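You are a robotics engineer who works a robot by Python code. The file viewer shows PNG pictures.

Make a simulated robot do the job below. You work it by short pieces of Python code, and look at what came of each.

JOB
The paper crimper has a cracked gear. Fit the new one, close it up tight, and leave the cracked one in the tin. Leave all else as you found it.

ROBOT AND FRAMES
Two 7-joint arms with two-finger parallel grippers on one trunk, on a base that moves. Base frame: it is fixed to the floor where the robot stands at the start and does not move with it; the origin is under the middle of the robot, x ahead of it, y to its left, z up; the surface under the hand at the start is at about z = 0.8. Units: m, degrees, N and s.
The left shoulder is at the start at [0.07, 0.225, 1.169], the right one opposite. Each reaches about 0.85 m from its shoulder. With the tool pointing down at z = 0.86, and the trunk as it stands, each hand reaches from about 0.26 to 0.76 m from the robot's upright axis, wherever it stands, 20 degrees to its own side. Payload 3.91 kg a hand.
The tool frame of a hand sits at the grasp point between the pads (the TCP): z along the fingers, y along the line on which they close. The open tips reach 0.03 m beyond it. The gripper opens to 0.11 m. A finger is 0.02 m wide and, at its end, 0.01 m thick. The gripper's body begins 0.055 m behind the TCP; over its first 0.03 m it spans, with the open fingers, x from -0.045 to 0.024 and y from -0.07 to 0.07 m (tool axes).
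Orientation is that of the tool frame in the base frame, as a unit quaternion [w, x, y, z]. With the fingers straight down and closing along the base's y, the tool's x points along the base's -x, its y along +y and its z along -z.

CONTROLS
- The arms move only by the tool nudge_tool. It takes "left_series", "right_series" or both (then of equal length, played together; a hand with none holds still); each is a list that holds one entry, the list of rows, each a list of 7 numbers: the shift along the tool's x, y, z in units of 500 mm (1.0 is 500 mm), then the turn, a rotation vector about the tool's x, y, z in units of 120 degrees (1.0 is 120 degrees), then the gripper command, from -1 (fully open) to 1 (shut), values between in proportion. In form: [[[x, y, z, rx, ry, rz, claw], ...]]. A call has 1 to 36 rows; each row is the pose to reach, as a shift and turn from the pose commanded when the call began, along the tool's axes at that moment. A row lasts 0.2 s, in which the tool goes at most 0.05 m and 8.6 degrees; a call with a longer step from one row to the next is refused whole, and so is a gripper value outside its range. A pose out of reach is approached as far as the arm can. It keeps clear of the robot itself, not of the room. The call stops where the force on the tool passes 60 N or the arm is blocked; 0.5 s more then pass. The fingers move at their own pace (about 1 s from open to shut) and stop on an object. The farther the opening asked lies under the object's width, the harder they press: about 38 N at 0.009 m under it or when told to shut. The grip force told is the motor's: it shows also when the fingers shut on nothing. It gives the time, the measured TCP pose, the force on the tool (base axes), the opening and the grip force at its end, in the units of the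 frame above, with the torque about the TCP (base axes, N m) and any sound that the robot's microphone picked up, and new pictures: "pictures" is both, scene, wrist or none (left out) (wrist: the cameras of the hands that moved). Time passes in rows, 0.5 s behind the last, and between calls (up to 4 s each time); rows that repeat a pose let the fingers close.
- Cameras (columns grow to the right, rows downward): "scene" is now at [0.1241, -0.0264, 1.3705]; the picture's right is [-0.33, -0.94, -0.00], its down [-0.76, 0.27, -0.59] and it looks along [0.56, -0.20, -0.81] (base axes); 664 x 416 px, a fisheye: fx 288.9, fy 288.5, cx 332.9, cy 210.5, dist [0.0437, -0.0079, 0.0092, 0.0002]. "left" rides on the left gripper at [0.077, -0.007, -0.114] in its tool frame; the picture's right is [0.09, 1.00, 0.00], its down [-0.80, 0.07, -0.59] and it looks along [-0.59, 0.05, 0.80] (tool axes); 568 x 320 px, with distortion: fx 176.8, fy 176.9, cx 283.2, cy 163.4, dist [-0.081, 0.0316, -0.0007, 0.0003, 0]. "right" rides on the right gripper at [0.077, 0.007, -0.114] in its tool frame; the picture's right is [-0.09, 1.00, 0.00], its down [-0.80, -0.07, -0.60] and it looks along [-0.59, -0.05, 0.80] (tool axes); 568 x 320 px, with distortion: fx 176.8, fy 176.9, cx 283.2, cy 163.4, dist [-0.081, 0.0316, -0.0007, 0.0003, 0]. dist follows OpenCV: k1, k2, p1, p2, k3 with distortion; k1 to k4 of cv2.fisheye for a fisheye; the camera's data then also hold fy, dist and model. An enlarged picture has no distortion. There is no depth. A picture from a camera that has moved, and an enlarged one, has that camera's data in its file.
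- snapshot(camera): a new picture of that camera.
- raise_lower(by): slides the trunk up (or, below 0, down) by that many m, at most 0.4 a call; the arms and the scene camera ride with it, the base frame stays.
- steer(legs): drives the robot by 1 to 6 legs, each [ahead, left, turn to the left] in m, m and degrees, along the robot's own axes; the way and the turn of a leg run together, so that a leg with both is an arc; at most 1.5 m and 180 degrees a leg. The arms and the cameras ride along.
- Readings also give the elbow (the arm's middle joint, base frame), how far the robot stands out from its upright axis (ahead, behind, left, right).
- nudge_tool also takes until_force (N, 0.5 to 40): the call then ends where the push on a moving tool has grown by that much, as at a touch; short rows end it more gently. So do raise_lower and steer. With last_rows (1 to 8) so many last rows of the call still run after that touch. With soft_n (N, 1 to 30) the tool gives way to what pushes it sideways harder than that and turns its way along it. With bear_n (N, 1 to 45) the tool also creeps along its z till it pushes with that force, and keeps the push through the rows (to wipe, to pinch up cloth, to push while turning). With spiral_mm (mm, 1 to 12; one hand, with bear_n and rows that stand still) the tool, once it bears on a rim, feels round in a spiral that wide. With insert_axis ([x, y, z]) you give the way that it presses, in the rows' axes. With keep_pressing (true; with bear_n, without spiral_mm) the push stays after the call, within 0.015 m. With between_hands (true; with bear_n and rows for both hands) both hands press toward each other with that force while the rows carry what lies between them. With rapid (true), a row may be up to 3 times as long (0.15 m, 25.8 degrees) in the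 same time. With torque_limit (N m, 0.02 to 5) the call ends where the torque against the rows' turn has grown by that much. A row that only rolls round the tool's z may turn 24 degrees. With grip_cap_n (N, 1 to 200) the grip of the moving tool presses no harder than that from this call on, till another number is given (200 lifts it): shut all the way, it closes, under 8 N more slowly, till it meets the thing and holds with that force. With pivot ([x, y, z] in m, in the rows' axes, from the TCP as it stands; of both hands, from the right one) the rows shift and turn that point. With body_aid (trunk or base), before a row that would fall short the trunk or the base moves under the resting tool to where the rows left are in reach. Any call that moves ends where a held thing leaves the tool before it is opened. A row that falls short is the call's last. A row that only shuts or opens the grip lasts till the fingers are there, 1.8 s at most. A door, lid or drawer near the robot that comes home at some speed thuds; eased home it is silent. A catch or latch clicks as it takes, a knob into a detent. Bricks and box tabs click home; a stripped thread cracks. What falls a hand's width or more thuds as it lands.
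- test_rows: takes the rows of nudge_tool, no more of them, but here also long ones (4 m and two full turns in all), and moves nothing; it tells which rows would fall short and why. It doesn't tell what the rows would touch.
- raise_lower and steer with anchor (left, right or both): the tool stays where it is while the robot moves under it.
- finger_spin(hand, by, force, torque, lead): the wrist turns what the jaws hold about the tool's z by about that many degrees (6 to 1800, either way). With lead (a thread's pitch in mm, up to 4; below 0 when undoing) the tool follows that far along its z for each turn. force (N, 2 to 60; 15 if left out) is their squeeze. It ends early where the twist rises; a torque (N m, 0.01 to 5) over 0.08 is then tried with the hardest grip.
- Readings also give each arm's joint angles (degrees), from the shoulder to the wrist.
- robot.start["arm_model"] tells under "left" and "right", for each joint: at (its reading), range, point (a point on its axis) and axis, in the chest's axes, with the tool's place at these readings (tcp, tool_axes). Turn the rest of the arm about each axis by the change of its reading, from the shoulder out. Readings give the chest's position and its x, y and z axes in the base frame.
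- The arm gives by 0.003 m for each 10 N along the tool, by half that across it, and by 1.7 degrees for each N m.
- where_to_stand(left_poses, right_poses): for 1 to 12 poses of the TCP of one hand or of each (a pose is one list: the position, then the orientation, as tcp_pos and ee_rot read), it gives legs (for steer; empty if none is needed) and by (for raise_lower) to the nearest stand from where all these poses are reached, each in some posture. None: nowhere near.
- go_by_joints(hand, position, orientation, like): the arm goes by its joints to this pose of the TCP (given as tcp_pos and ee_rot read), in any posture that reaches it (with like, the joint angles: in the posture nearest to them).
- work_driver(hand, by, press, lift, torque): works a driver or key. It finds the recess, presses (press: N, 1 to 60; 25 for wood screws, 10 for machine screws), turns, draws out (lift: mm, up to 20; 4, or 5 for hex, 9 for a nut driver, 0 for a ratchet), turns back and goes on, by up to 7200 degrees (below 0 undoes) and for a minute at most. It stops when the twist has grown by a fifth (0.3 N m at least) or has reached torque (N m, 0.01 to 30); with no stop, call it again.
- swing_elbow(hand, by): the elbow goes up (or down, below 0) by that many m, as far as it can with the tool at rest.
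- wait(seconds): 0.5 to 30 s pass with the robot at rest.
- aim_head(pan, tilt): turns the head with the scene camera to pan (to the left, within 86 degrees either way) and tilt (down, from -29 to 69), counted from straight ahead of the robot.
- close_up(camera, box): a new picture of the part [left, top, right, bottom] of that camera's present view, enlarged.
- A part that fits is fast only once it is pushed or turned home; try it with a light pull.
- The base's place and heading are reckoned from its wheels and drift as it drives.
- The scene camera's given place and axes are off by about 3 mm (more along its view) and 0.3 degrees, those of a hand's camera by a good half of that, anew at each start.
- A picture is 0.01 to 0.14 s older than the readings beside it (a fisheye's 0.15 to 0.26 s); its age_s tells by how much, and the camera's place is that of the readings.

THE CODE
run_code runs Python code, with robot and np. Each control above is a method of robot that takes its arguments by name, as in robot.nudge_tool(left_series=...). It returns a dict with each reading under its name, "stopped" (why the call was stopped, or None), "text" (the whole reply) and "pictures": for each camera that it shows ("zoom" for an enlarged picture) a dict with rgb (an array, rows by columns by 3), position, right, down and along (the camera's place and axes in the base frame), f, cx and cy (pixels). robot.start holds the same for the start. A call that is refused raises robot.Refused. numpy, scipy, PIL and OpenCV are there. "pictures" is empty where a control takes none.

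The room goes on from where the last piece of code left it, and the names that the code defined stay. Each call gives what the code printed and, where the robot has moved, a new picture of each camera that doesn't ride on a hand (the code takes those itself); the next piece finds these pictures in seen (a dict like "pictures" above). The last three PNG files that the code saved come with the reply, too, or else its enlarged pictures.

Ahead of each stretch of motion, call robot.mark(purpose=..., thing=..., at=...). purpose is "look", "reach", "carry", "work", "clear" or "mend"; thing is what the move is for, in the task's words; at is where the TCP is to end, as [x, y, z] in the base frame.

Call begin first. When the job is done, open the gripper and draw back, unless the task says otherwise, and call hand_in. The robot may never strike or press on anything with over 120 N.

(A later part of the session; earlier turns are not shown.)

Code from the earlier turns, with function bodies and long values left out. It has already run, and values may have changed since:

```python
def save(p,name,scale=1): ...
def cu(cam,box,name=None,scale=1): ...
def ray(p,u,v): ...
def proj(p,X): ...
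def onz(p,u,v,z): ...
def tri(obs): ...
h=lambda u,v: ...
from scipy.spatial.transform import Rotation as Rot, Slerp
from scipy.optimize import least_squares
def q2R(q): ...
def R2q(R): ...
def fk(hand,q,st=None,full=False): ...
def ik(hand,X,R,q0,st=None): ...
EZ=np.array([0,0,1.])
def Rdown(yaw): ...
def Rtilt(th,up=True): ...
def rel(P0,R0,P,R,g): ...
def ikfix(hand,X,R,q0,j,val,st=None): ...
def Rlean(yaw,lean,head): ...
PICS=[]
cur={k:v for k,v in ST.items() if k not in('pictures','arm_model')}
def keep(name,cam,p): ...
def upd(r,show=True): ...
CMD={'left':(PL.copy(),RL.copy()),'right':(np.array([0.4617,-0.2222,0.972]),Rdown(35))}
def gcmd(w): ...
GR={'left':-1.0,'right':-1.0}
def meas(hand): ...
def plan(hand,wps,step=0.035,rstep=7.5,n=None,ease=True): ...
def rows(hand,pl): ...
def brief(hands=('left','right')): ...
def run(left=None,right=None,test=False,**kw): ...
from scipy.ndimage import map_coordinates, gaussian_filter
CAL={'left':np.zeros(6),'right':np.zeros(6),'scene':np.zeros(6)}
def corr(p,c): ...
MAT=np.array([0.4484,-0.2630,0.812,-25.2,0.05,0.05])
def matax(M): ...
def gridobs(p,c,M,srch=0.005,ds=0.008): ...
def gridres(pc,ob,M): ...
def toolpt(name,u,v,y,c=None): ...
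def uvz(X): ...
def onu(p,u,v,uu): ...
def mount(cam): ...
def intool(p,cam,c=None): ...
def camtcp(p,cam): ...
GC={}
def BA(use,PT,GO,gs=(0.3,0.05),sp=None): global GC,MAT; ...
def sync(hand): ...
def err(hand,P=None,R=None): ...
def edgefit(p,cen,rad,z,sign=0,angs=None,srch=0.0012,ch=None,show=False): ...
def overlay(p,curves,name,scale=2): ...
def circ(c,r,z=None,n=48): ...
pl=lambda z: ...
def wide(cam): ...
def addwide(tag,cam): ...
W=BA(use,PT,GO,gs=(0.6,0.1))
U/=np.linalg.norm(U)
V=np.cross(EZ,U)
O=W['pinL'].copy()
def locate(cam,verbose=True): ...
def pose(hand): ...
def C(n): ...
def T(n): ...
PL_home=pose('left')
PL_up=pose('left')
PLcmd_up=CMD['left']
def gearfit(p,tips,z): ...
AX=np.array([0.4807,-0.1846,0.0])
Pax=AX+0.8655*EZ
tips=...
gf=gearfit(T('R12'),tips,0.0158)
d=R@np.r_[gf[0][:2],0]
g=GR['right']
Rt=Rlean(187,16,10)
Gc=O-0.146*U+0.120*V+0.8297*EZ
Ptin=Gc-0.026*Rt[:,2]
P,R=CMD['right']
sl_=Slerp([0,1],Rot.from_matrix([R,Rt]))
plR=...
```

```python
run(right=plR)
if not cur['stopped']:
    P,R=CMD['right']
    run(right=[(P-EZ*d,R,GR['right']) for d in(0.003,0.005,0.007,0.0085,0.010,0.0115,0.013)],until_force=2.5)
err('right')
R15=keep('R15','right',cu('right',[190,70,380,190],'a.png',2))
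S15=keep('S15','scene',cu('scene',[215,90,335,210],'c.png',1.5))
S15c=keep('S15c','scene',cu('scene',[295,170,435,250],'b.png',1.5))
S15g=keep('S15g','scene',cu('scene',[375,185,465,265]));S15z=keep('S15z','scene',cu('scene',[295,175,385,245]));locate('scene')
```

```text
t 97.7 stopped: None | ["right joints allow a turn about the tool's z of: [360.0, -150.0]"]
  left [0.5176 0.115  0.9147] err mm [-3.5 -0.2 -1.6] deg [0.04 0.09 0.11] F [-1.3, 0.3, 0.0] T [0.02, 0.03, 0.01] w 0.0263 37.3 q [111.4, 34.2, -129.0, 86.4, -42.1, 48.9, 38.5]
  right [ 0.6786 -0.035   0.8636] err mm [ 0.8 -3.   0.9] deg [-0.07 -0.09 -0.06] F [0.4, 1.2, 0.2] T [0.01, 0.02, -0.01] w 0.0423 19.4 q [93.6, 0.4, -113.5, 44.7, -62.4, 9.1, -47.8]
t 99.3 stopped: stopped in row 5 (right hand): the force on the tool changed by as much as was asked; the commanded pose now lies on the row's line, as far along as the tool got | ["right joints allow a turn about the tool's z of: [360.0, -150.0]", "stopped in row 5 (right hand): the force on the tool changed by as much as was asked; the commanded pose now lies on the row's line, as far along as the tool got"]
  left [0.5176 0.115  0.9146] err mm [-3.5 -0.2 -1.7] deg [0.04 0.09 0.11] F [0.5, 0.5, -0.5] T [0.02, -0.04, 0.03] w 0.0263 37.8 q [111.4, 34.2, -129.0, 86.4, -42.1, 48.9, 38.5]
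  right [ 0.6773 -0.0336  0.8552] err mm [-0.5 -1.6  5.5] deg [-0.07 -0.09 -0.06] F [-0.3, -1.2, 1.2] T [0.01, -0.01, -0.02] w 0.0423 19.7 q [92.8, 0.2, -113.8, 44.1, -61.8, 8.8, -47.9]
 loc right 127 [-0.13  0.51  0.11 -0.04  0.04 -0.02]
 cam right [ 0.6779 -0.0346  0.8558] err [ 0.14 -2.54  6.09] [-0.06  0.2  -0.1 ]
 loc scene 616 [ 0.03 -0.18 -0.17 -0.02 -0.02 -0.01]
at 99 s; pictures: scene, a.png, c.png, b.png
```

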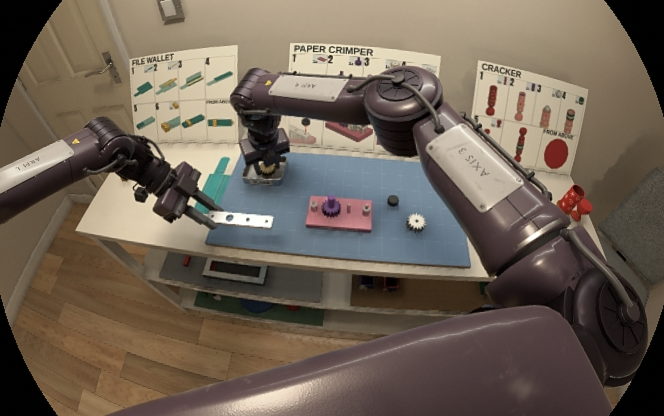

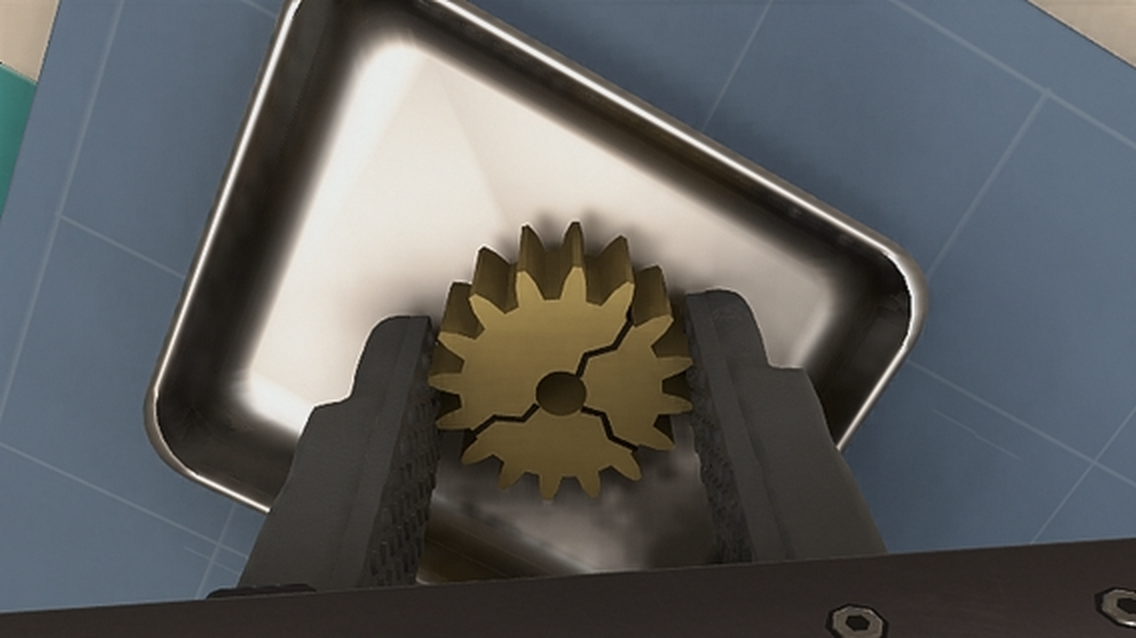

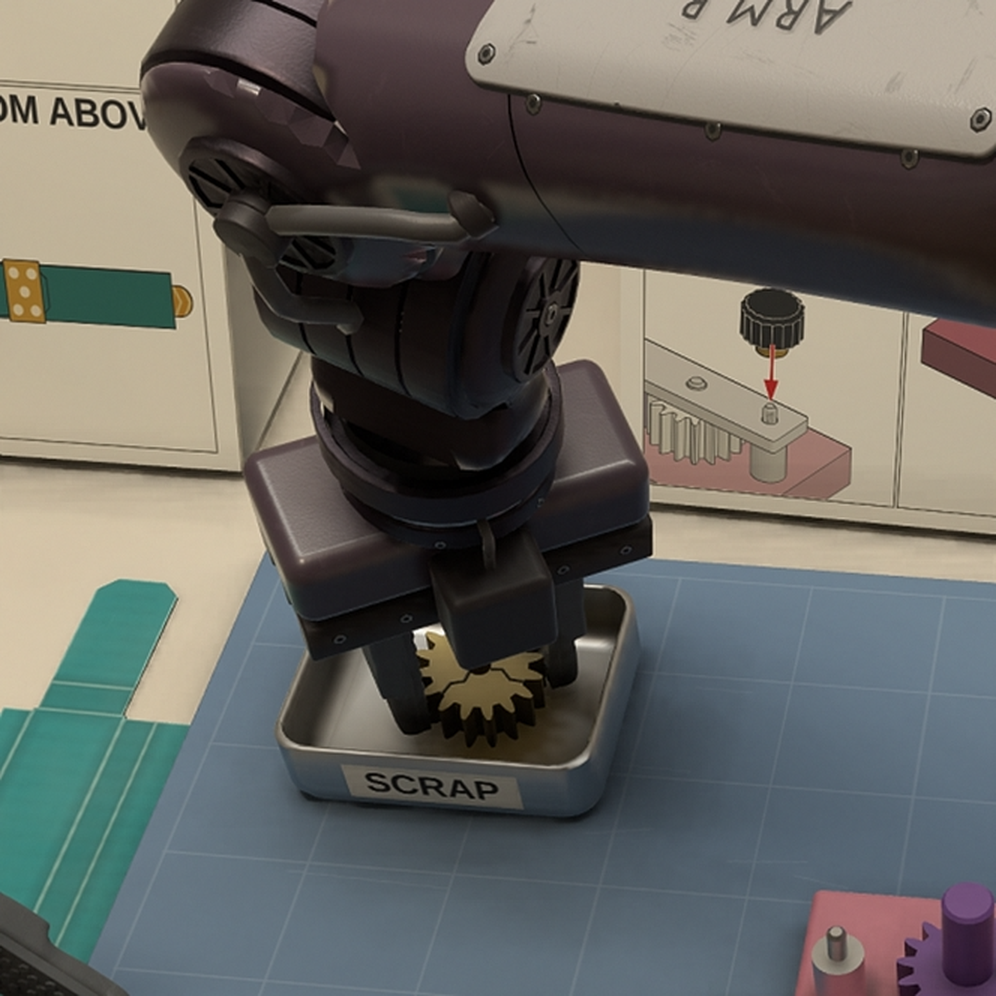

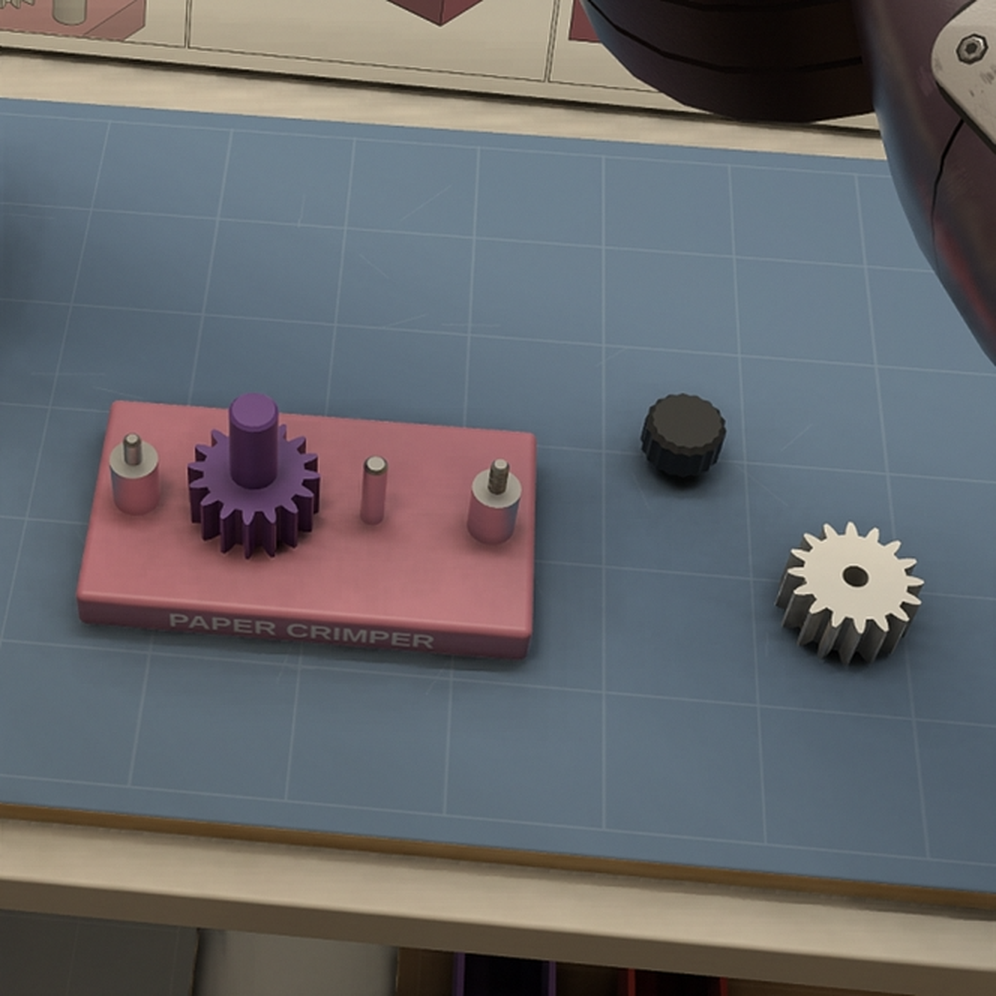

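```python
def phase(p,c,ch=(1/3,1/3,1/3),rs=(0.0185,0.0195,0.0205),A=None):
    A=np.radians(np.arange(0,360,0.5) if A is None else A);g=p['rgb'].astype(float)@np.array(ch);s=0
    for r in rs:
        uv=proj(p,np.c_[c[0]+r*np.cos(A),c[1]+r*np.sin(A),np.full(len(A),c[2])]);v=map_coordinates(g,[uv[:,1],uv[:,0]],order=1)
        v=v>(np.percentile(v,90)*.7+np.percentile(v,20)*.3);s+=((v-v.mean())*np.exp(16j*A)).mean()
    return round(np.degrees(np.angle(s))/16%22.5,2),round(abs(s)/len(rs),2)
ph=[phase(C(n),W['gear']) for n in('R_g','S_g','S15g')];print(ph)
yawg=ph[0][0]+11.25;yawg+=22.5*round((245-yawg)/22.5);print(yawg)
sync('right');P,R=CMD['right']
Png=np.r_[W['gear'][:2],0.8322+0.016];Rg=Rdown(yawg);sl_=Slerp([0,1],Rot.from_matrix([R,Rg]))
robot.mark(purpose='clear',thing='cracked gear',at=[float(a) for a in P+0.04*EZ])
run(right=[(P,R,gcmd(0.051))])
plR=plan('right',[(P+0.036*EZ,R,gcmd(0.052)),(O-0.09*U+0.095*V+0.925*EZ,sl_(0.25).as_matrix(),gcmd(0.057)),(O+0.06*U+0.05*V+0.935*EZ,sl_(0.75).as_matrix(),gcmd(0.058)),(Png+0.052*EZ-0.015*U+0.003*V,Rg,gcmd(0.058)),(Png+0.022*EZ,Rg,gcmd(0.058))],step=0.036)
t=run(right=plR,test=True)
if 'every row' in t:
    robot.mark(purpose='reach',thing='new gear',at=[float(a) for a in Png])
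    run(right=plR);err('right')
    R16=keep('R16','right',cu('right',[236,100,330,153],'b.png',2))
    S16=keep('S16','scene',cu('scene',[230,140,300,200],'a.png'))
    print(edgefit(C('R16'),W['gear'],0.0043,0.8322,1,srch=0.0015),phase(C('R16'),W['gear']))
```

```text
[(np.float64(20.0), np.float64(0.29)), (np.float64(20.1), np.float64(0.29)), (np.float64(20.06), np.float64(0.29))]
256.25
t 100.1 stopped: None | ["right joints allow a turn about the tool's z of: [360.0, -150.0]"]
  left [0.5176 0.115  0.9147] err mm [-3.5 -0.2 -1.6] deg [0.04 0.09 0.11] F [0.1, 0.4, 0.2] T [0.03, 0.01, -0.05] w 0.0263 37.7 q [111.4, 34.2, -129.0, 86.4, -42.1, 48.9, 38.5]
  right [ 0.6779 -0.0341  0.856 ] err mm [-0.   0.5  0.2] deg [ 0.33 -0.15 -0.02] F [-0.7, -0.1, 0.5] T [-0.02, -0.01, 0.04] w 0.0514 0.1 q [92.7, 0.5, -113.6, 44.4, -61.5, 8.8, -47.9]
16 every row is in reach
t 104.4 stopped: None | ["right joints allow a turn about the tool's z of: [290.0, -50.0]"]
  left [0.5187 0.113  0.915 ] err mm [-2.4 -2.2 -1.3] deg [0.19 0.06 0.1 ] F [0.3, 0.1, -0.5] T [0.01, -0.04, 0.02] w 0.0263 37.6 q [111.3, 34.0, -129.1, 86.1, -42.1, 49.1, 38.5]
  right [ 0.4078 -0.3224  0.8657] err mm [ 3.6  2.3 -4.5] deg [ 0.16 -0.02 -0.06] F [0.0, 0.5, 0.6] T [-0.03, 0.01, 0.02] w 0.0563 0.1 q [118.9, 67.3, -131.6, 116.1, -71.9, 3.3, -120.7]
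 loc right 270 [ 1.48 -0.49 -0.3   0.03  0.05 -0.05]
 cam right [ 0.4075 -0.3221  0.8663] err [ 3.35  2.6  -3.94] [ 0.13 -0.05 -0.17]
(array([ 0.4046, -0.3248,  0.8322]), np.float64(4.2), 0.003) (np.float64(19.78), np.float64(0.22))
at 104 s; pictures: scene, b.png, a.png
```

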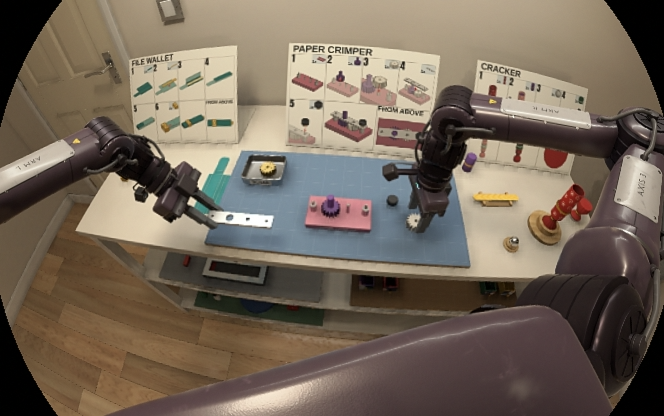

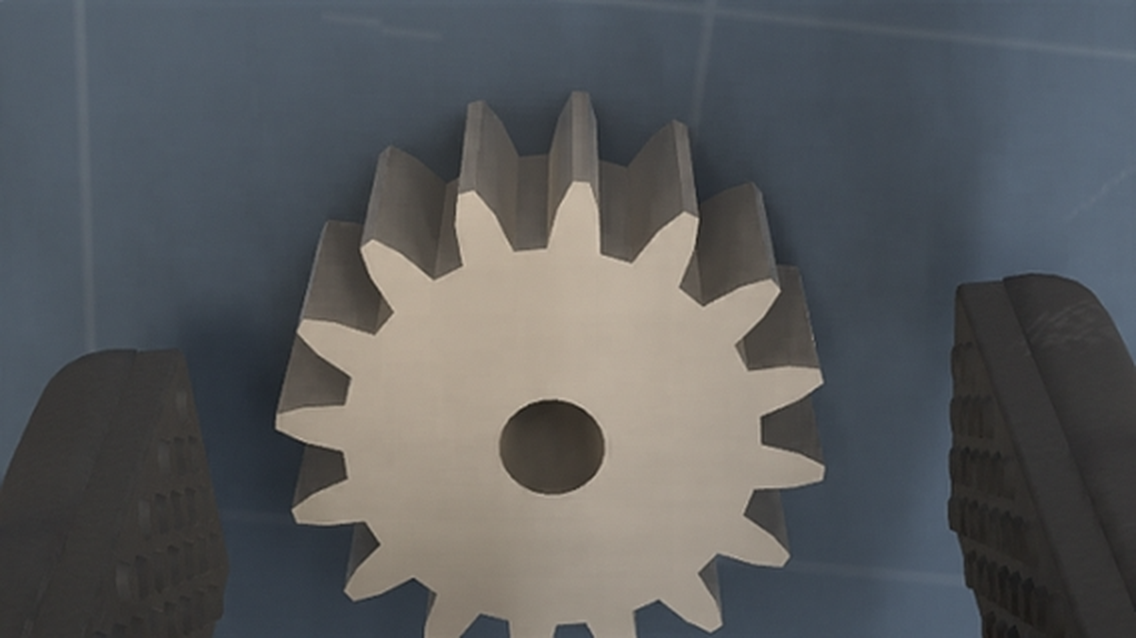

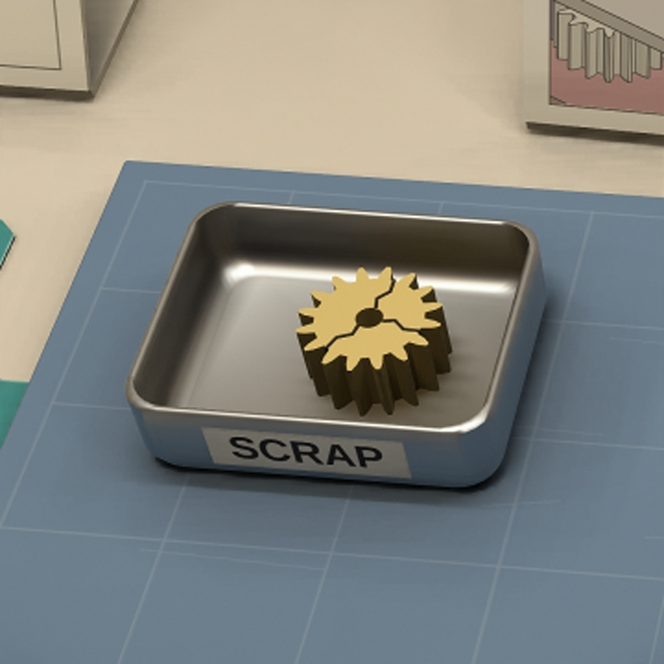

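```python
sync('right')
Png=np.array([0.4045,-0.3249,0.8483]);Rg=Rdown(256.2);g=gcmd(0.036)
plR=plan('right',[(Png+0.009*EZ,Rg,gcmd(0.054)),(Png,Rg,gcmd(0.05))],step=0.01,n=3)+[(Png,Rg,gcmd(0.045)),(Png,Rg,g)]
run(right=plR);err('right')
R17=keep('R17','right',cu('right',[236,112,330,165],'a.png',2))
ztop=pose('right')[0][2]-0.8322
print('old',edgefit(T('R14'),[0,0],0.0042,0.0161,1,srch=0.0015),'new',edgefit(T('R17'),[0,0],0.0042,ztop,1,srch=0.002),phase(T('R17'),edgefit(T('R17'),[0,0],0.0042,ztop,1,srch=0.002)[0]))
print('axle now',edgefit(C('S15z'),AX,0.0028,0.8587,-1,srch=0.001))
print('purple',gearfit(C('R14b'),[(529,50),(602,58),(663,98),(704,161),(720,233),(707,304),(673,363),(623,403),(563,419),(501,412),(445,382),(401,330),(378,263),(379,191),(409,123),(461,73)],0.850))
```

```text
t 106.9 stopped: None | ["right joints allow a turn about the tool's z of: [290.0, -50.0]"]
  left [0.5186 0.1129 0.915 ] err mm [-2.5 -2.3 -1.3] deg [0.19 0.06 0.1 ] F [0.5, 0.2, -0.2] T [0.03, -0.02, 0.03] w 0.0263 37.3 q [111.3, 34.0, -129.1, 86.1, -42.1, 49.1, 38.5]
  right [ 0.4026 -0.3263  0.8489] err mm [-1.9 -1.4  0.6] deg [ 0.3  -0.2   0.24] F [-0.4, 0.1, -0.6] T [0.04, -0.02, -0.01] w 0.0425 23.1 q [116.6, 68.0, -132.5, 115.7, -69.6, 1.2, -122.2]
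 loc right 229 [-1.13 -0.71 -0.84  0.01 -0.03 -0.13]
 cam right [ 0.4036 -0.3261  0.8486] err [-0.86 -1.17  0.25] [ 0.27 -0.14  0.21]
old (array([-0.    , -0.0001,  0.0161]), np.float64(4.22), 0.001) new (array([0.002 , 0.    , 0.0164]), np.float64(4.21), 0.002) (np.float64(11.28), np.float64(0.14))
axle now (array([ 0.4805, -0.1844,  0.8587]), np.float64(2.77), 0.032)
purple (array([ 0.4976, -0.1483,  0.85  ]), np.float64(21.88), np.float64(20.03), np.float64(0.995), 0.06)
at 107 s; pictures: scene, a.png
```

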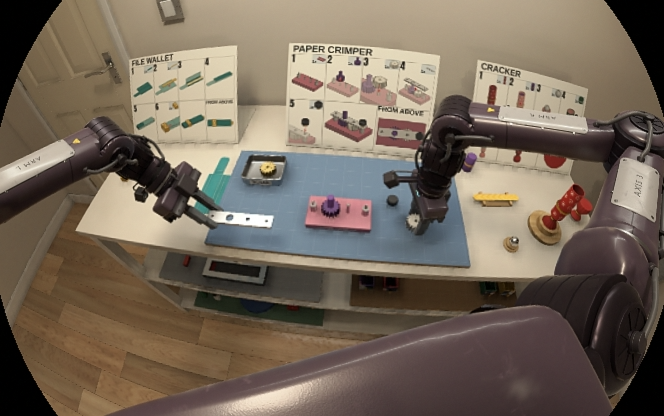

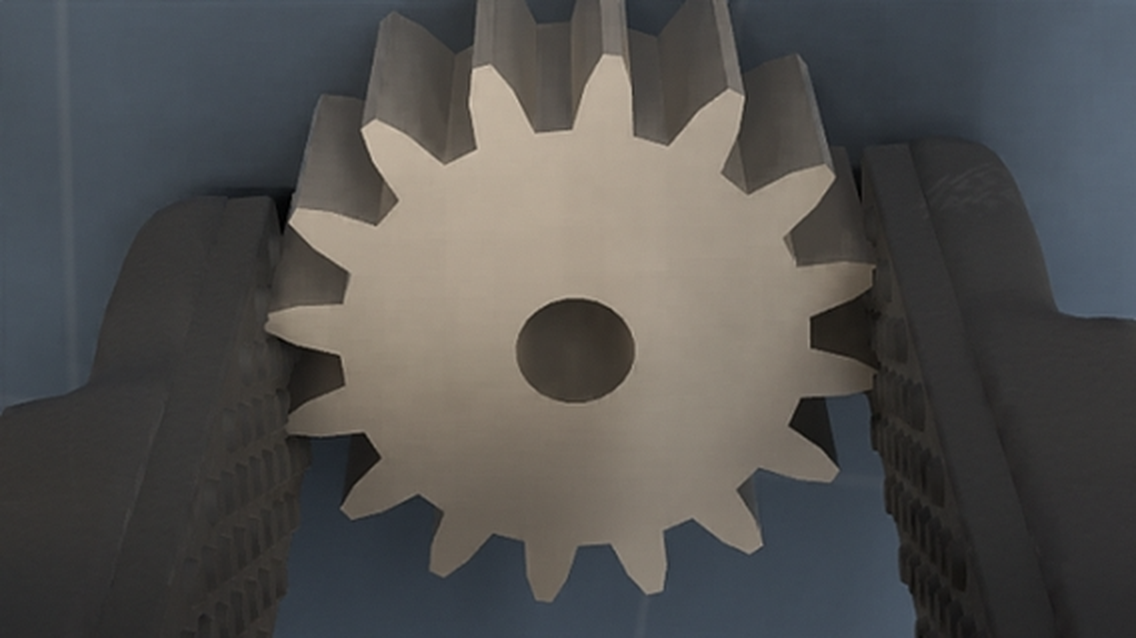

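```python
Gb=np.array([0.002,0.0,0.0364]);AX=np.array([0.48065,-0.1845,0])
sync('right');P,R=CMD['right'];g=GR['right']
Ri=Rot.from_euler('z',245.0-256.4,degrees=True).as_matrix()@R
Pab=AX+0.8625*EZ-Ri@Gb
plR=plan('right',[(P+0.04*EZ-0.005*U,R,g),(Pab+0.018*EZ+0.08*U,Slerp([0,1],Rot.from_matrix([R,Ri]))(0.6).as_matrix(),g),(Pab+0.013*EZ+0.004*U,Ri,g),(Pab,Ri,g)],step=0.022)
robot.mark(purpose='carry',thing='new gear',at=[float(a) for a in AX+0.830*EZ-Ri@Gb])
t=run(right=plR,test=True)
if 'every row' in t:
    run(right=plR);p,r_=err('right');print('gear bottom',p+r_@Gb-AX)
    R18=keep('R18','right',cu('right',[236,112,330,165],'b.png',2))
    R18b=keep('R18b','right',cu('right',[215,50,350,140],'a.png',2))
    print(edgefit(T('R18'),[0.002,0],0.0042,0.0164,1))
    for n in('R11','R14b','R18b'): print(n,edgefit(C(n),[0.4976,-0.1482],0.0064,0.8811,-1,srch=0.001))
```

```text
12 every row is in reach
t 109.8 stopped: None | ["right joints allow a turn about the tool's z of: [270.0, -90.0]"]
  left [0.5183 0.114  0.9157] err mm [-2.8 -1.2 -0.6] deg [ 0.1  -0.    0.13] F [-1.0, -0.9, -0.4] T [0.03, -0.01, 0.0] w 0.0263 37.4 q [111.4, 34.1, -129.1, 86.2, -42.1, 49.1, 38.5]
  right [ 0.4779 -0.1872  0.9002] err mm [-1.8 -0.7  1.3] deg [-0.14 -0.16 -0.17] F [-0.1, -0.3, -1.3] T [-0.03, -0.01, 0.01] w 0.0425 23.1 q [112.1, 39.5, -119.3, 104.6, -71.1, 12.0, -92.0]
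 loc right 238 [ 0.28 -0.44 -1.33  0.06 -0.01 -0.01]
 cam right [ 0.4791 -0.1864  0.8996] err [-0.57  0.05  0.74] [-0.25 -0.11 -0.19]
gear bottom [-0.0005 -0.0001  0.8632]
(array([0.0019, 0.    , 0.0164]), np.float64(4.21), 0.004)
R11 (array([ 0.4975, -0.1484,  0.8811]), np.float64(6.8), 0.031)
R14b (array([ 0.4975, -0.1484,  0.8811]), np.float64(6.78), 0.032)
R18b (array([ 0.4975, -0.1484,  0.8811]), np.float64(6.77), 0.031)
at 110 s; pictures: scene, b.png, a.png
```

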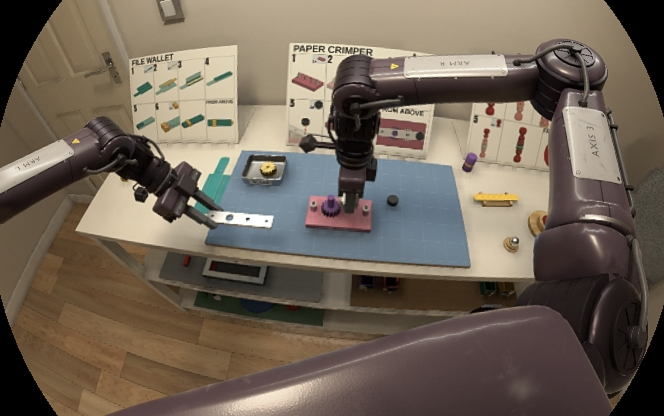

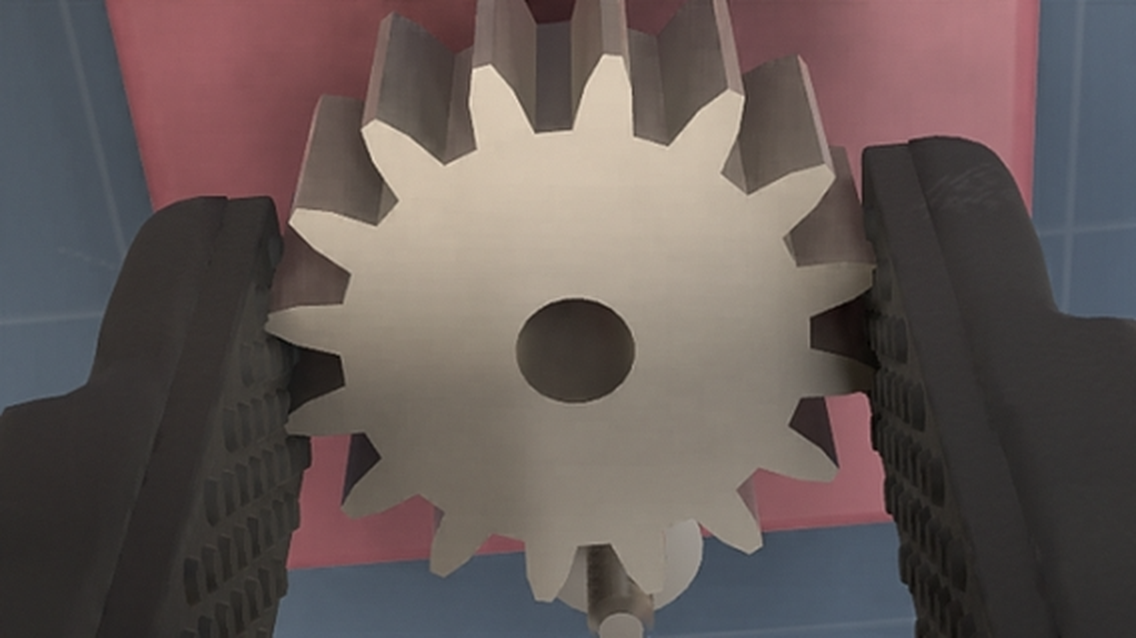

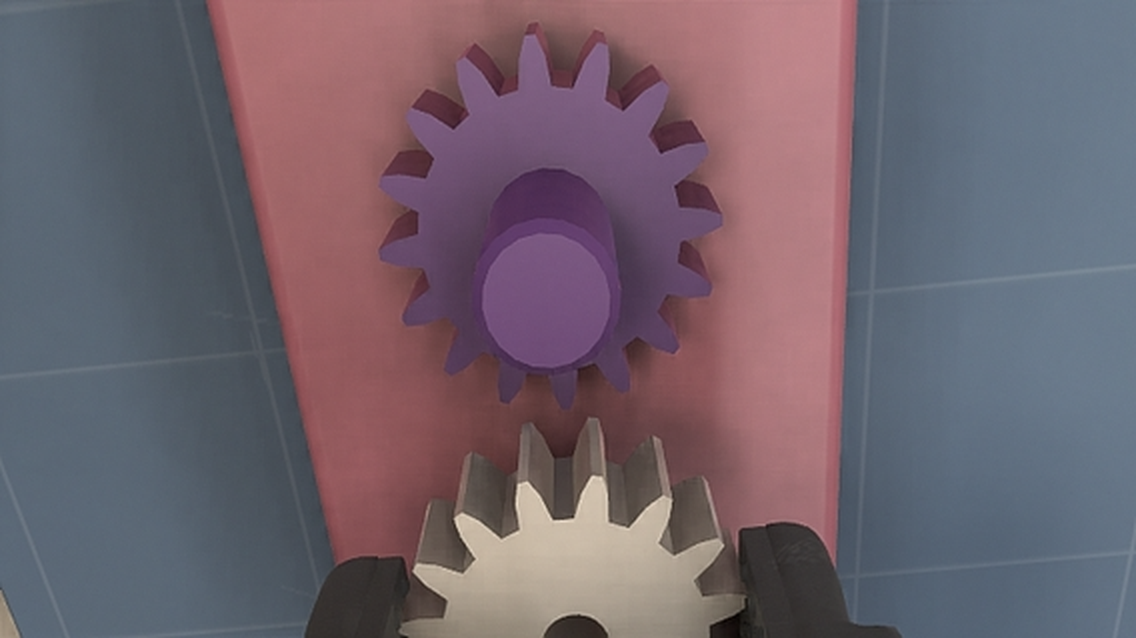

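```python
sync('right');P,R=CMD['right'];g=GR['right']
c=np.array([0.0003,0.0,0])
run(right=[(P+c-EZ*d,R,g) for d in(0.002,0.004,0.006,0.009,0.012,0.0145,0.018,0.023,0.027,0.030,0.032,0.0335,0.035,0.0365)],until_force=5)
p,r_=err('right');print('gear bottom',p+r_@Gb-AX)
R19=keep('R19','right',cu('right',[236,112,330,165],'b.png',2))
S19=keep('S19','scene',cu('scene',[295,175,385,245],'c.png',1.5))
```

```text
t 113.2 stopped: stopped in row 14 (right hand): the force on the tool changed by as much as was asked; the commanded pose now lies on the row's line, as far along as the tool got | ["right joints allow a turn about the tool's z of: [270.0, -90.0]", "stopped in row 14 (right hand): the force on the tool changed by as much as was asked; the commanded pose now lies on the row's line, as far along as the tool got"]
  left [0.5181 0.1138 0.9156] err mm [-3.  -1.4 -0.7] deg [0.19 0.06 0.1 ] F [0.0, 0.4, -1.0] T [0.02, -0.01, 0.03] w 0.0263 37.5 q [111.3, 34.1, -129.1, 86.2, -42.1, 49.1, 38.5]
  right [ 0.4783 -0.1873  0.8669] err mm [-1.1 -0.9  3.8] deg [ 0.1  -0.05  0.12] F [0.8, -0.1, -0.2] T [-0.03, -0.01, 0.01] w 0.0425 22.4 q [107.9, 38.6, -120.6, 103.0, -68.0, 8.8, -92.4]
 loc right 172 [ 0.9  -0.11  0.    0.01 -0.02  0.  ]
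 cam right [ 0.4796 -0.1858  0.8667] err [0.15 0.61 3.55] [-0.02 -0.    0.03]
gear bottom [-0.0001  0.0005  0.8303]
at 113 s; pictures: scene, b.png, c.png
```

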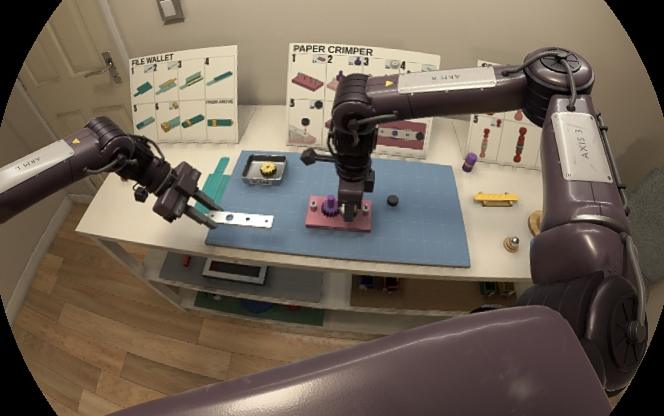

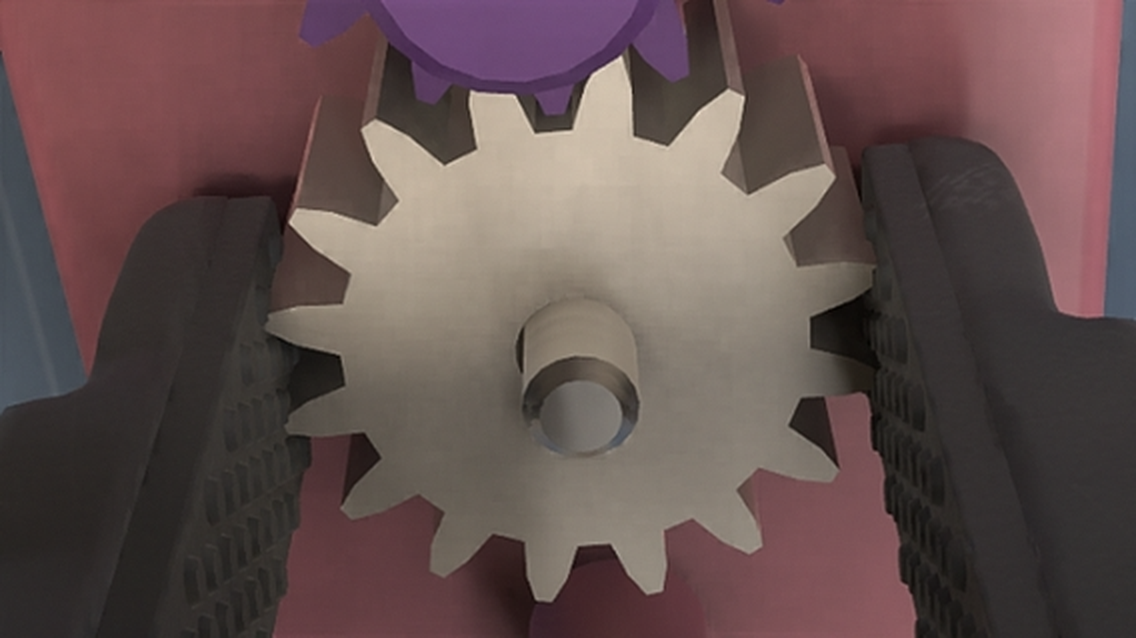

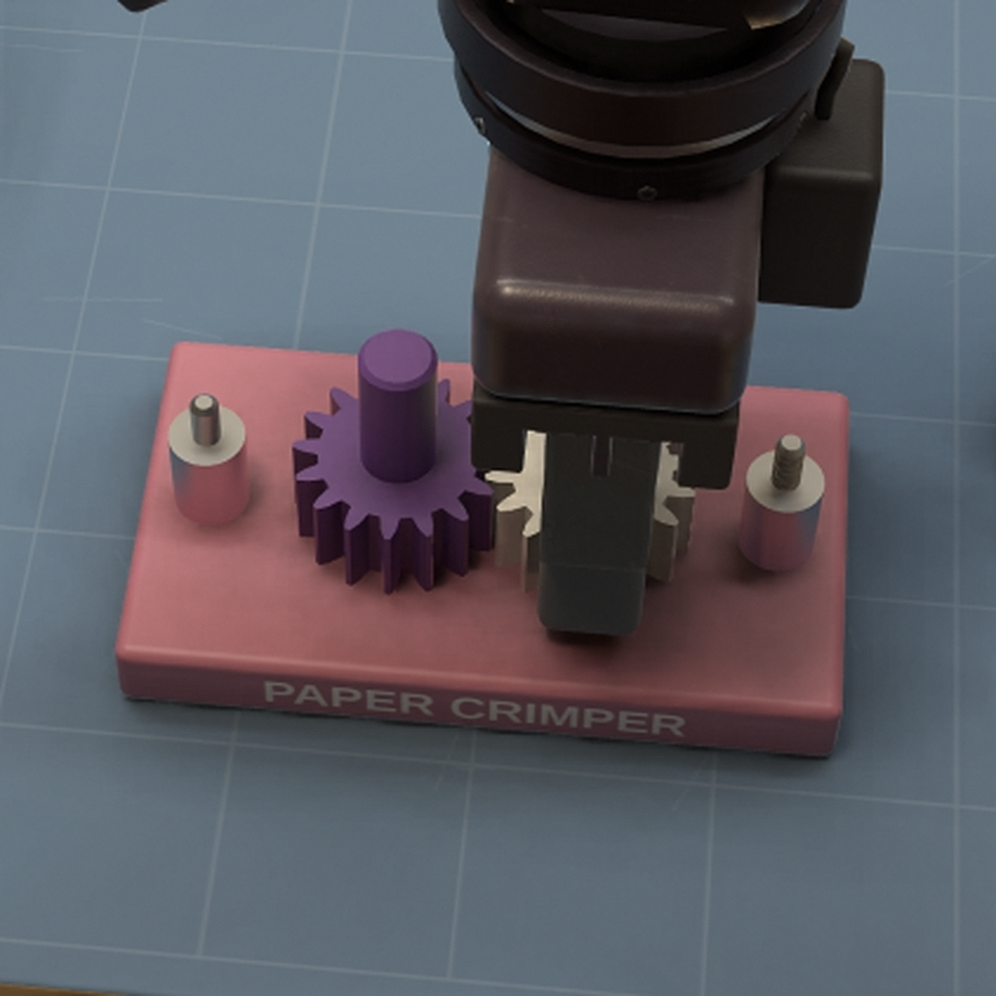

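```python
sync('right');P,R=CMD['right']
robot.mark(purpose='clear',thing='new gear',at=[float(a) for a in P+0.04*EZ])
run(right=[(P,R,gcmd(0.054))])
Pl,Rl=CMD['left'];Pu=PLcmd_up[0]
Pnh=np.array([0.481,-0.3009,0.880])
plR=plan('right',[(P+0.03*EZ,R,gcmd(0.054)),(P+0.045*EZ+0.04*U+0.012*V,Rdown(243),gcmd(0.05)),(Pnh+0.016*EZ-0.005*U,Rdown(240),gcmd(0.042)),(Pnh,Rdown(240),gcmd(0.042))],step=0.022)
plL=[(Pl,Rl,1)]*2+plan('left',[(Pu-0.05*U-0.015*V+0.009*EZ,Rl,1),(Pu-0.006*U+0.005*EZ,Rl,1),(Pu,Rl,1)],step=0.028)
robot.mark(purpose='carry',thing='top plate of the paper crimper',at=[float(a) for a in PL_home[0]])
t=run(left=plL,right=plR,test=True)
if 'every row' in t:
    run(left=plL,right=plR);err('right');err('left',*PL_up);locate('scene')
    L20=keep('L20','left',cu('left',[215,90,355,185],'a.png',2))
    L20z=keep('L20z','left',cu('left',[236,128,330,181]))
    R20=keep('R20','right',cu('right',[100,0,330,150],'b.png',2))
    S20=keep('S20','scene',cu('scene',[295,175,385,245],'c.png',1.5))
```

```text
t 114.0 stopped: None | ["right joints allow a turn about the tool's z of: [270.0, -90.0]"]
  left [0.5182 0.1141 0.9158] err mm [-2.9 -1.1 -0.5] deg [ 0.1  -0.    0.13] F [0.4, 0.9, -0.4] T [0.0, -0.01, -0.01] w 0.0263 37.3 q [111.4, 34.1, -129.1, 86.2, -42.1, 49.1, 38.5]
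  right [ 0.4774 -0.1872  0.8663] err mm [-2.2 -1.4 -0.4] deg [-0.04 -0.01  0.08] F [-0.6, -0.7, 0.0] T [0.01, 0.0, 0.03] w 0.0544 0.0 q [108.0, 38.6, -120.5, 103.1, -68.1, 8.9, -92.3]
12 every row is in reach
t 117.4 stopped: None | ["left joints allow a turn about the tool's z of: [260.0, -140.0]", "right joints allow a turn about the tool's z of: [280.0, -70.0]"]
  left [ 0.5155 -0.1044  0.9061] err mm [-2.4 -0.3 -0.2] deg [ 0.1  -0.    0.13] F [0.2, 0.5, 0.3] T [0.07, 0.01, -0.04] w 0.0263 37.5 q [100.8, 6.9, -115.9, 71.5, -40.0, 41.5, 55.7]
  right [ 0.4801 -0.3035  0.8774] err mm [-0.9 -2.6 -2.6] deg [ 0.11 -0.2   0.26] F [-0.8, 0.1, 0.1] T [0.0, -0.01, -0.01] w 0.0419 0.0 q [113.1, 54.0, -125.3, 101.2, -71.1, 9.7, -105.5]
 loc right 318 [ 0.19  0.31 -0.15 -0.01  0.01 -0.09]
 cam right [ 0.4816 -0.3021  0.8782] err [ 0.6  -1.16 -1.77] [ 0.12 -0.06  0.27]
 loc left 223 [ 0.78 -0.6   0.36  0.05 -0.05  0.04]
 cam left [ 0.5166 -0.1037  0.9062] err [-0.61  0.04  1.42] [ 0.01  0.03 -0.01]
 loc scene 551 [ 0.05 -0.31 -0.05 -0.03 -0.02 -0.  ]
at 117 s; pictures: scene, a.png, b.png, c.png
```

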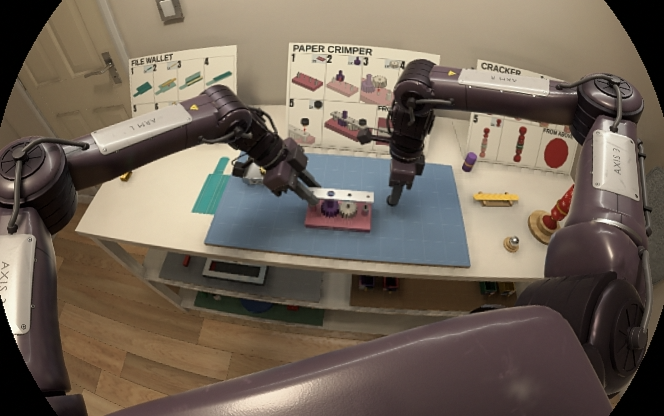

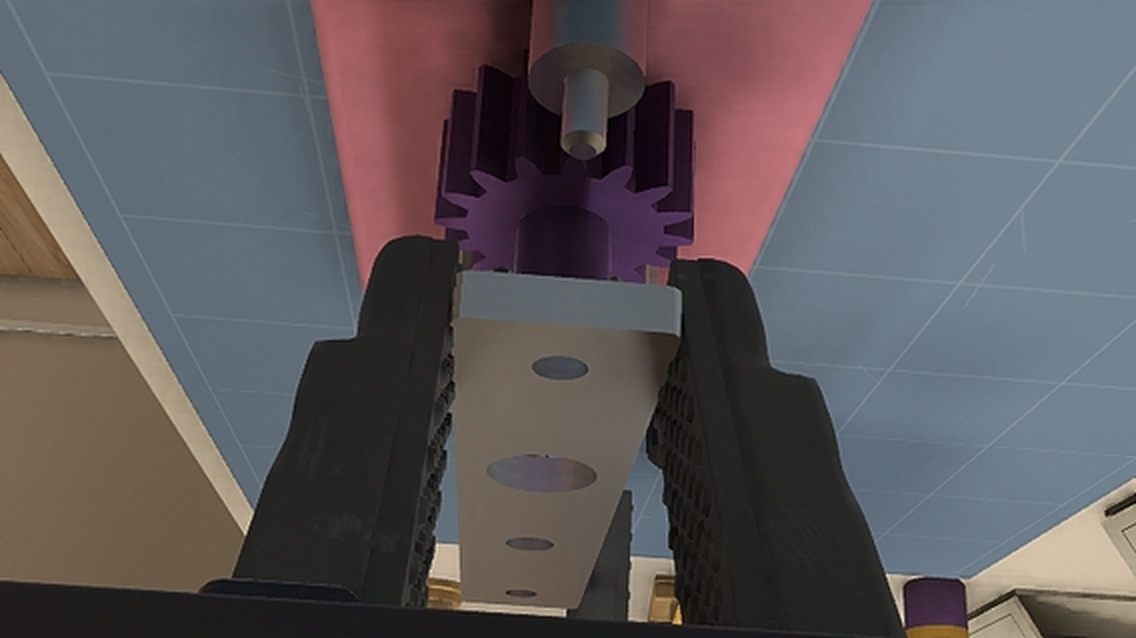

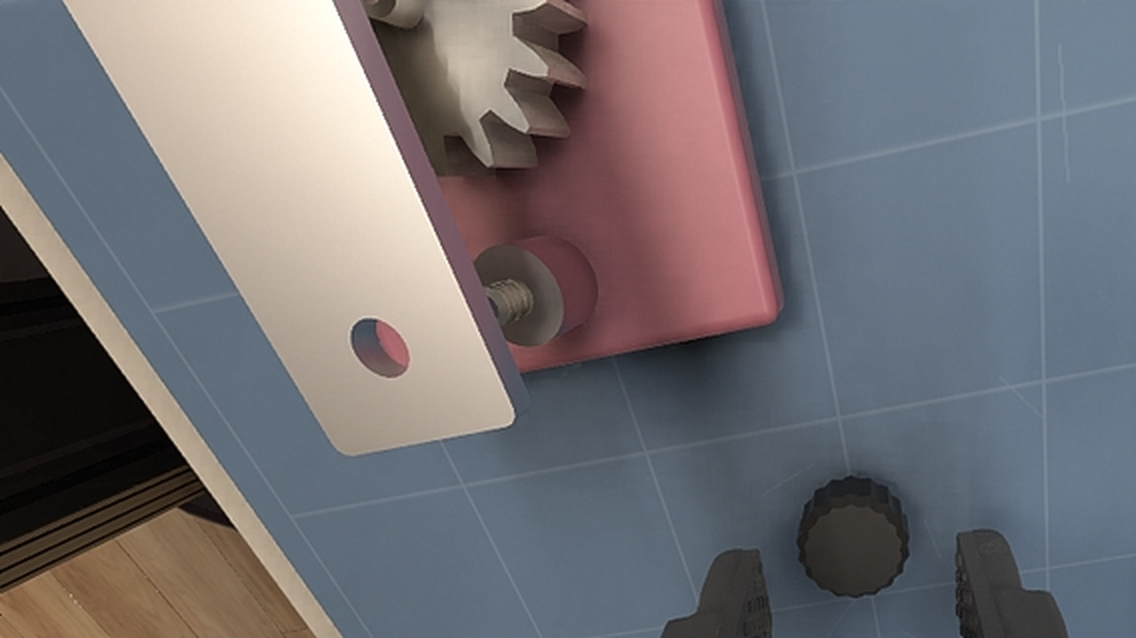

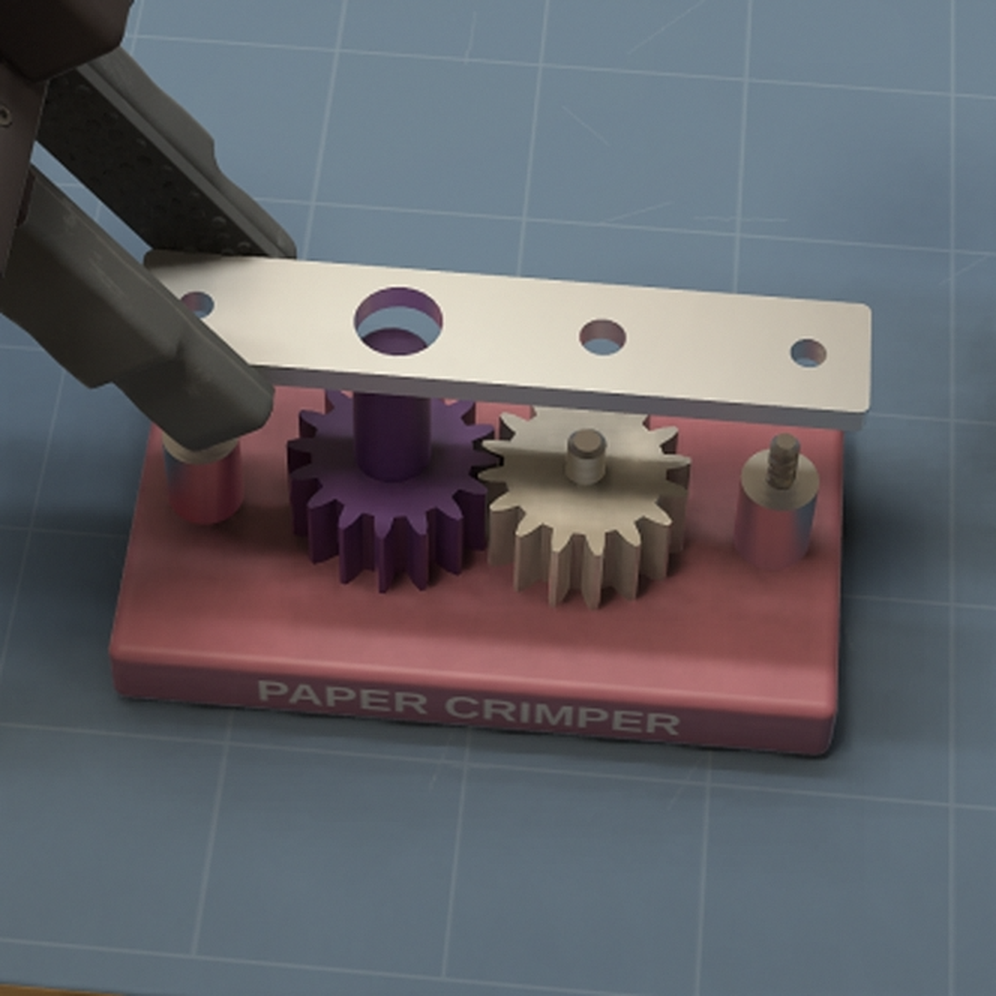

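```python
def shiftmat(n):
    # locate an older picture on the grid
    for nn,c,p,s in PICS[::-1]:
        if nn==n: break
    if (c,s['clock']) in GC: return
    ob=gridobs(p,CAL[c],MAT,0.004)
    f=lambda x:np.r_[0.6*gridres(corr(p,CAL[c]+x),ob,MAT)/0.3,x/np.array([.6]*3+[.1]*3)]
    GC[(c,s['clock'])]=least_squares(f,np.zeros(6),loss='cauchy').x
shiftmat('S10');shiftmat('S8z')
def u2(X): d=X-O;return (np.array([d@U,d@V,d[2]])*1000).round(2)
def holes(n,z,which=(1,2,3)):
    out=[]
    for i in which:
        c,r,m=edgefit(C(n),O+U*0.0399*i,(0.0034,0.0087,0.0045,0.0035)[i],z,1,srch=0.002);c,r,m=edgefit(C(n),c,r/1000,z,1,srch=0.0006);out.append(c);print(' ',n,i,u2(c),r,m)
    return out
holes('S8z',0.8572,(2,))
for s_,r_,z in(('S10','R10',0.8924),('S20','R20',0.8938)):
    a=holes(s_,z)[-1];b=holes(r_,z,(3,))[0]
    X,e=tri([(C(s_),*proj(C(s_),a)),(C(r_),*proj(C(r_),b))]);print('stud hole',u2(X),e)
for n in('S8z','S10','S20'): print(n,'axle',u2(edgefit(C(n),AX,0.0028,0.8587,-1,srch=0.0008)[0]))
for n in('S10','S15z','S20'): 
    e=edgefit(C(n),O+0.1197*U,0.008,0.8512,-1,srch=0.001,ch=(-.7,1,0),angs=np.arange(20,290,3));print(n,'post',u2(e[0]),e[1:])
e=edgefit(C('S15z'),O,0.008,0.8512,-1,srch=0.001,ch=(-.7,1,0),angs=np.arange(20,290,3));print('postL',u2(e[0]),e[1:])
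e=edgefit(C('R20'),O+0.1197*U,0.008,0.8512,-1,srch=0.001,ch=(-.7,1,0),angs=np.arange(-130,80,3));print('R20 post',u2(e[0]),e[1:])
print('pin in L',u2(onz(C('L10'),*h(578.5,160),0.8616)),u2(onz(C('L20'),*h(583.5,151),0.8616)))
print('hole in L',u2(onz(C('L10'),*h(560,368),0.8924)),u2(onz(C('L20'),*h(560,368),0.8938)))
print(u2(PL_home[0]),u2(PL_up[0]),u2(pose('left')[0]),np.degrees(Rot.from_matrix(pose('left')[1]@PL_home[1].T).as_rotvec()))
```

```text
S8z 2 [ 79.78  -0.15 857.2 ] 4.52 0.04
  S10 1 [ 40.24  -2.84 892.4 ] 8.6 0.021
  S10 2 [ 79.88  -2.79 892.4 ] 4.45 0.02
  S10 3 [119.48  -2.71 892.4 ] 3.49 0.038
  R10 3 [119.47  -0.22 892.4 ] 3.48 0.02
stud hole [119.61  -1.24 890.59] [0.01, 0.01]
  S20 1 [ 41.56  -1.39 893.8 ] 8.64 0.021
  S20 2 [ 81.39  -1.39 893.8 ] 4.49 0.021
  S20 3 [121.2   -1.33 893.8 ] 3.49 0.021
  R20 3 [119.64  -0.52 893.8 ] 3.48 0.019
stud hole [120.46  -0.92 893.23] [0.78, 0.78]
S8z axle [ 79.64   0.01 858.7 ]
S10 axle [ 79.61   0.06 858.7 ]
S20 axle [ 79.77  -0.2  858.7 ]
S10 post [119.43  -0.09 851.2 ] (np.float64(7.96), 0.033)
S15z post [119.58  -0.23 851.2 ] (np.float64(7.98), 0.032)
S20 post [119.6   -0.24 851.2 ] (np.float64(7.98), 0.031)
postL [  0.1   -0.62 851.2 ] (np.float64(7.97), 0.033)
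R20 post [119.53   0.62 851.2 ] (np.float64(7.93), 0.033)
pin in L [ -0.22   0.08 861.6 ] [ -0.06   0.09 861.6 ]
hole in L [ -0.92  -0.95 892.4 ] [ -0.64  -1.52 893.8 ]
[ -8.75  -0.2  869.52] [ -8.92  -0.96 904.74] [ -8.7   -1.54 906.17] [ 0.0238 -0.007  -0.0034]
at 117 s; pictures: none, as the robot has not moved
```

```python
def fresh():
    cur['clock']=round(cur['clock']+0.001,3)
fresh();err('right');err('left',*PL_up);locate('scene')
L21=keep('L21','left',cu('left',[215,90,355,185],'a.png',2))
R21=keep('R21','right',cu('right',[100,0,330,150]))
S21=keep('S21','scene',cu('scene',[295,175,385,245]))
print([p['age_s'] for p in(L21,R21,S21)],robot.snapshot(camera='scene')['text'])
z=0.8572+pose('left')[0][2]-PL_home[0][2]
a=holes('S21',z)[-1];b=holes('R21',z,(3,))[0]
X,e=tri([(C('S21'),*proj(C('S21'),a)),(C('R21'),*proj(C('R21'),b))]);print('stud hole',u2(X),e)
print(u2(PL_home[0]),u2(pose('left')[0]),np.degrees(Rot.from_matrix(pose('left')[1]@PL_home[1].T).as_rotvec()))
for n,A in(('S21',np.arange(20,290,3)),('R21',np.arange(-130,80,3))):
    e=edgefit(C(n),O+0.1197*U,0.008,0.8512,-1,srch=0.001,ch=(-.7,1,0),angs=A);print(n,'post',u2(e[0]),e[1:])
R21n=keep('R21n','right',cu('right',[236,100,330,153],'b.png',2))
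```

```text
loc right 318 [ 0.18  0.31 -0.15 -0.01  0.01 -0.09]
 cam right [ 0.4816 -0.3021  0.8782] err [ 0.6  -1.16 -1.77] [ 0.12 -0.06  0.27]
 loc left 245 [ 0.78 -0.59  0.38  0.05 -0.04  0.04]
 cam left [ 0.5166 -0.1037  0.9062] err [-0.61  0.02  1.41] [ 0.02  0.03 -0.01]
 loc scene 548 [ 0.04 -0.32 -0.05 -0.03 -0.02 -0.  ]
[0.048, 0.034, 0.25] taken
  S21 1 [ 41.57  -1.42 893.83] 8.64 0.021
  S21 2 [ 81.39  -1.41 893.83] 4.49 0.039
  S21 3 [121.19  -1.35 893.83] 3.49 0.021
  R21 3 [119.63  -0.5  893.83] 3.48 0.018
stud hole [120.46  -0.92 893.23] [0.78, 0.78]
[ -8.75  -0.2  869.52] [ -8.68  -1.53 906.16] [ 0.0294 -0.0103 -0.0003]
S21 post [119.6   -0.24 851.2 ] (np.float64(7.99), 0.03)
R21 post [119.56   0.67 851.2 ] (np.float64(7.89), 0.032)
at 117 s; pictures: a.png, b.png
```

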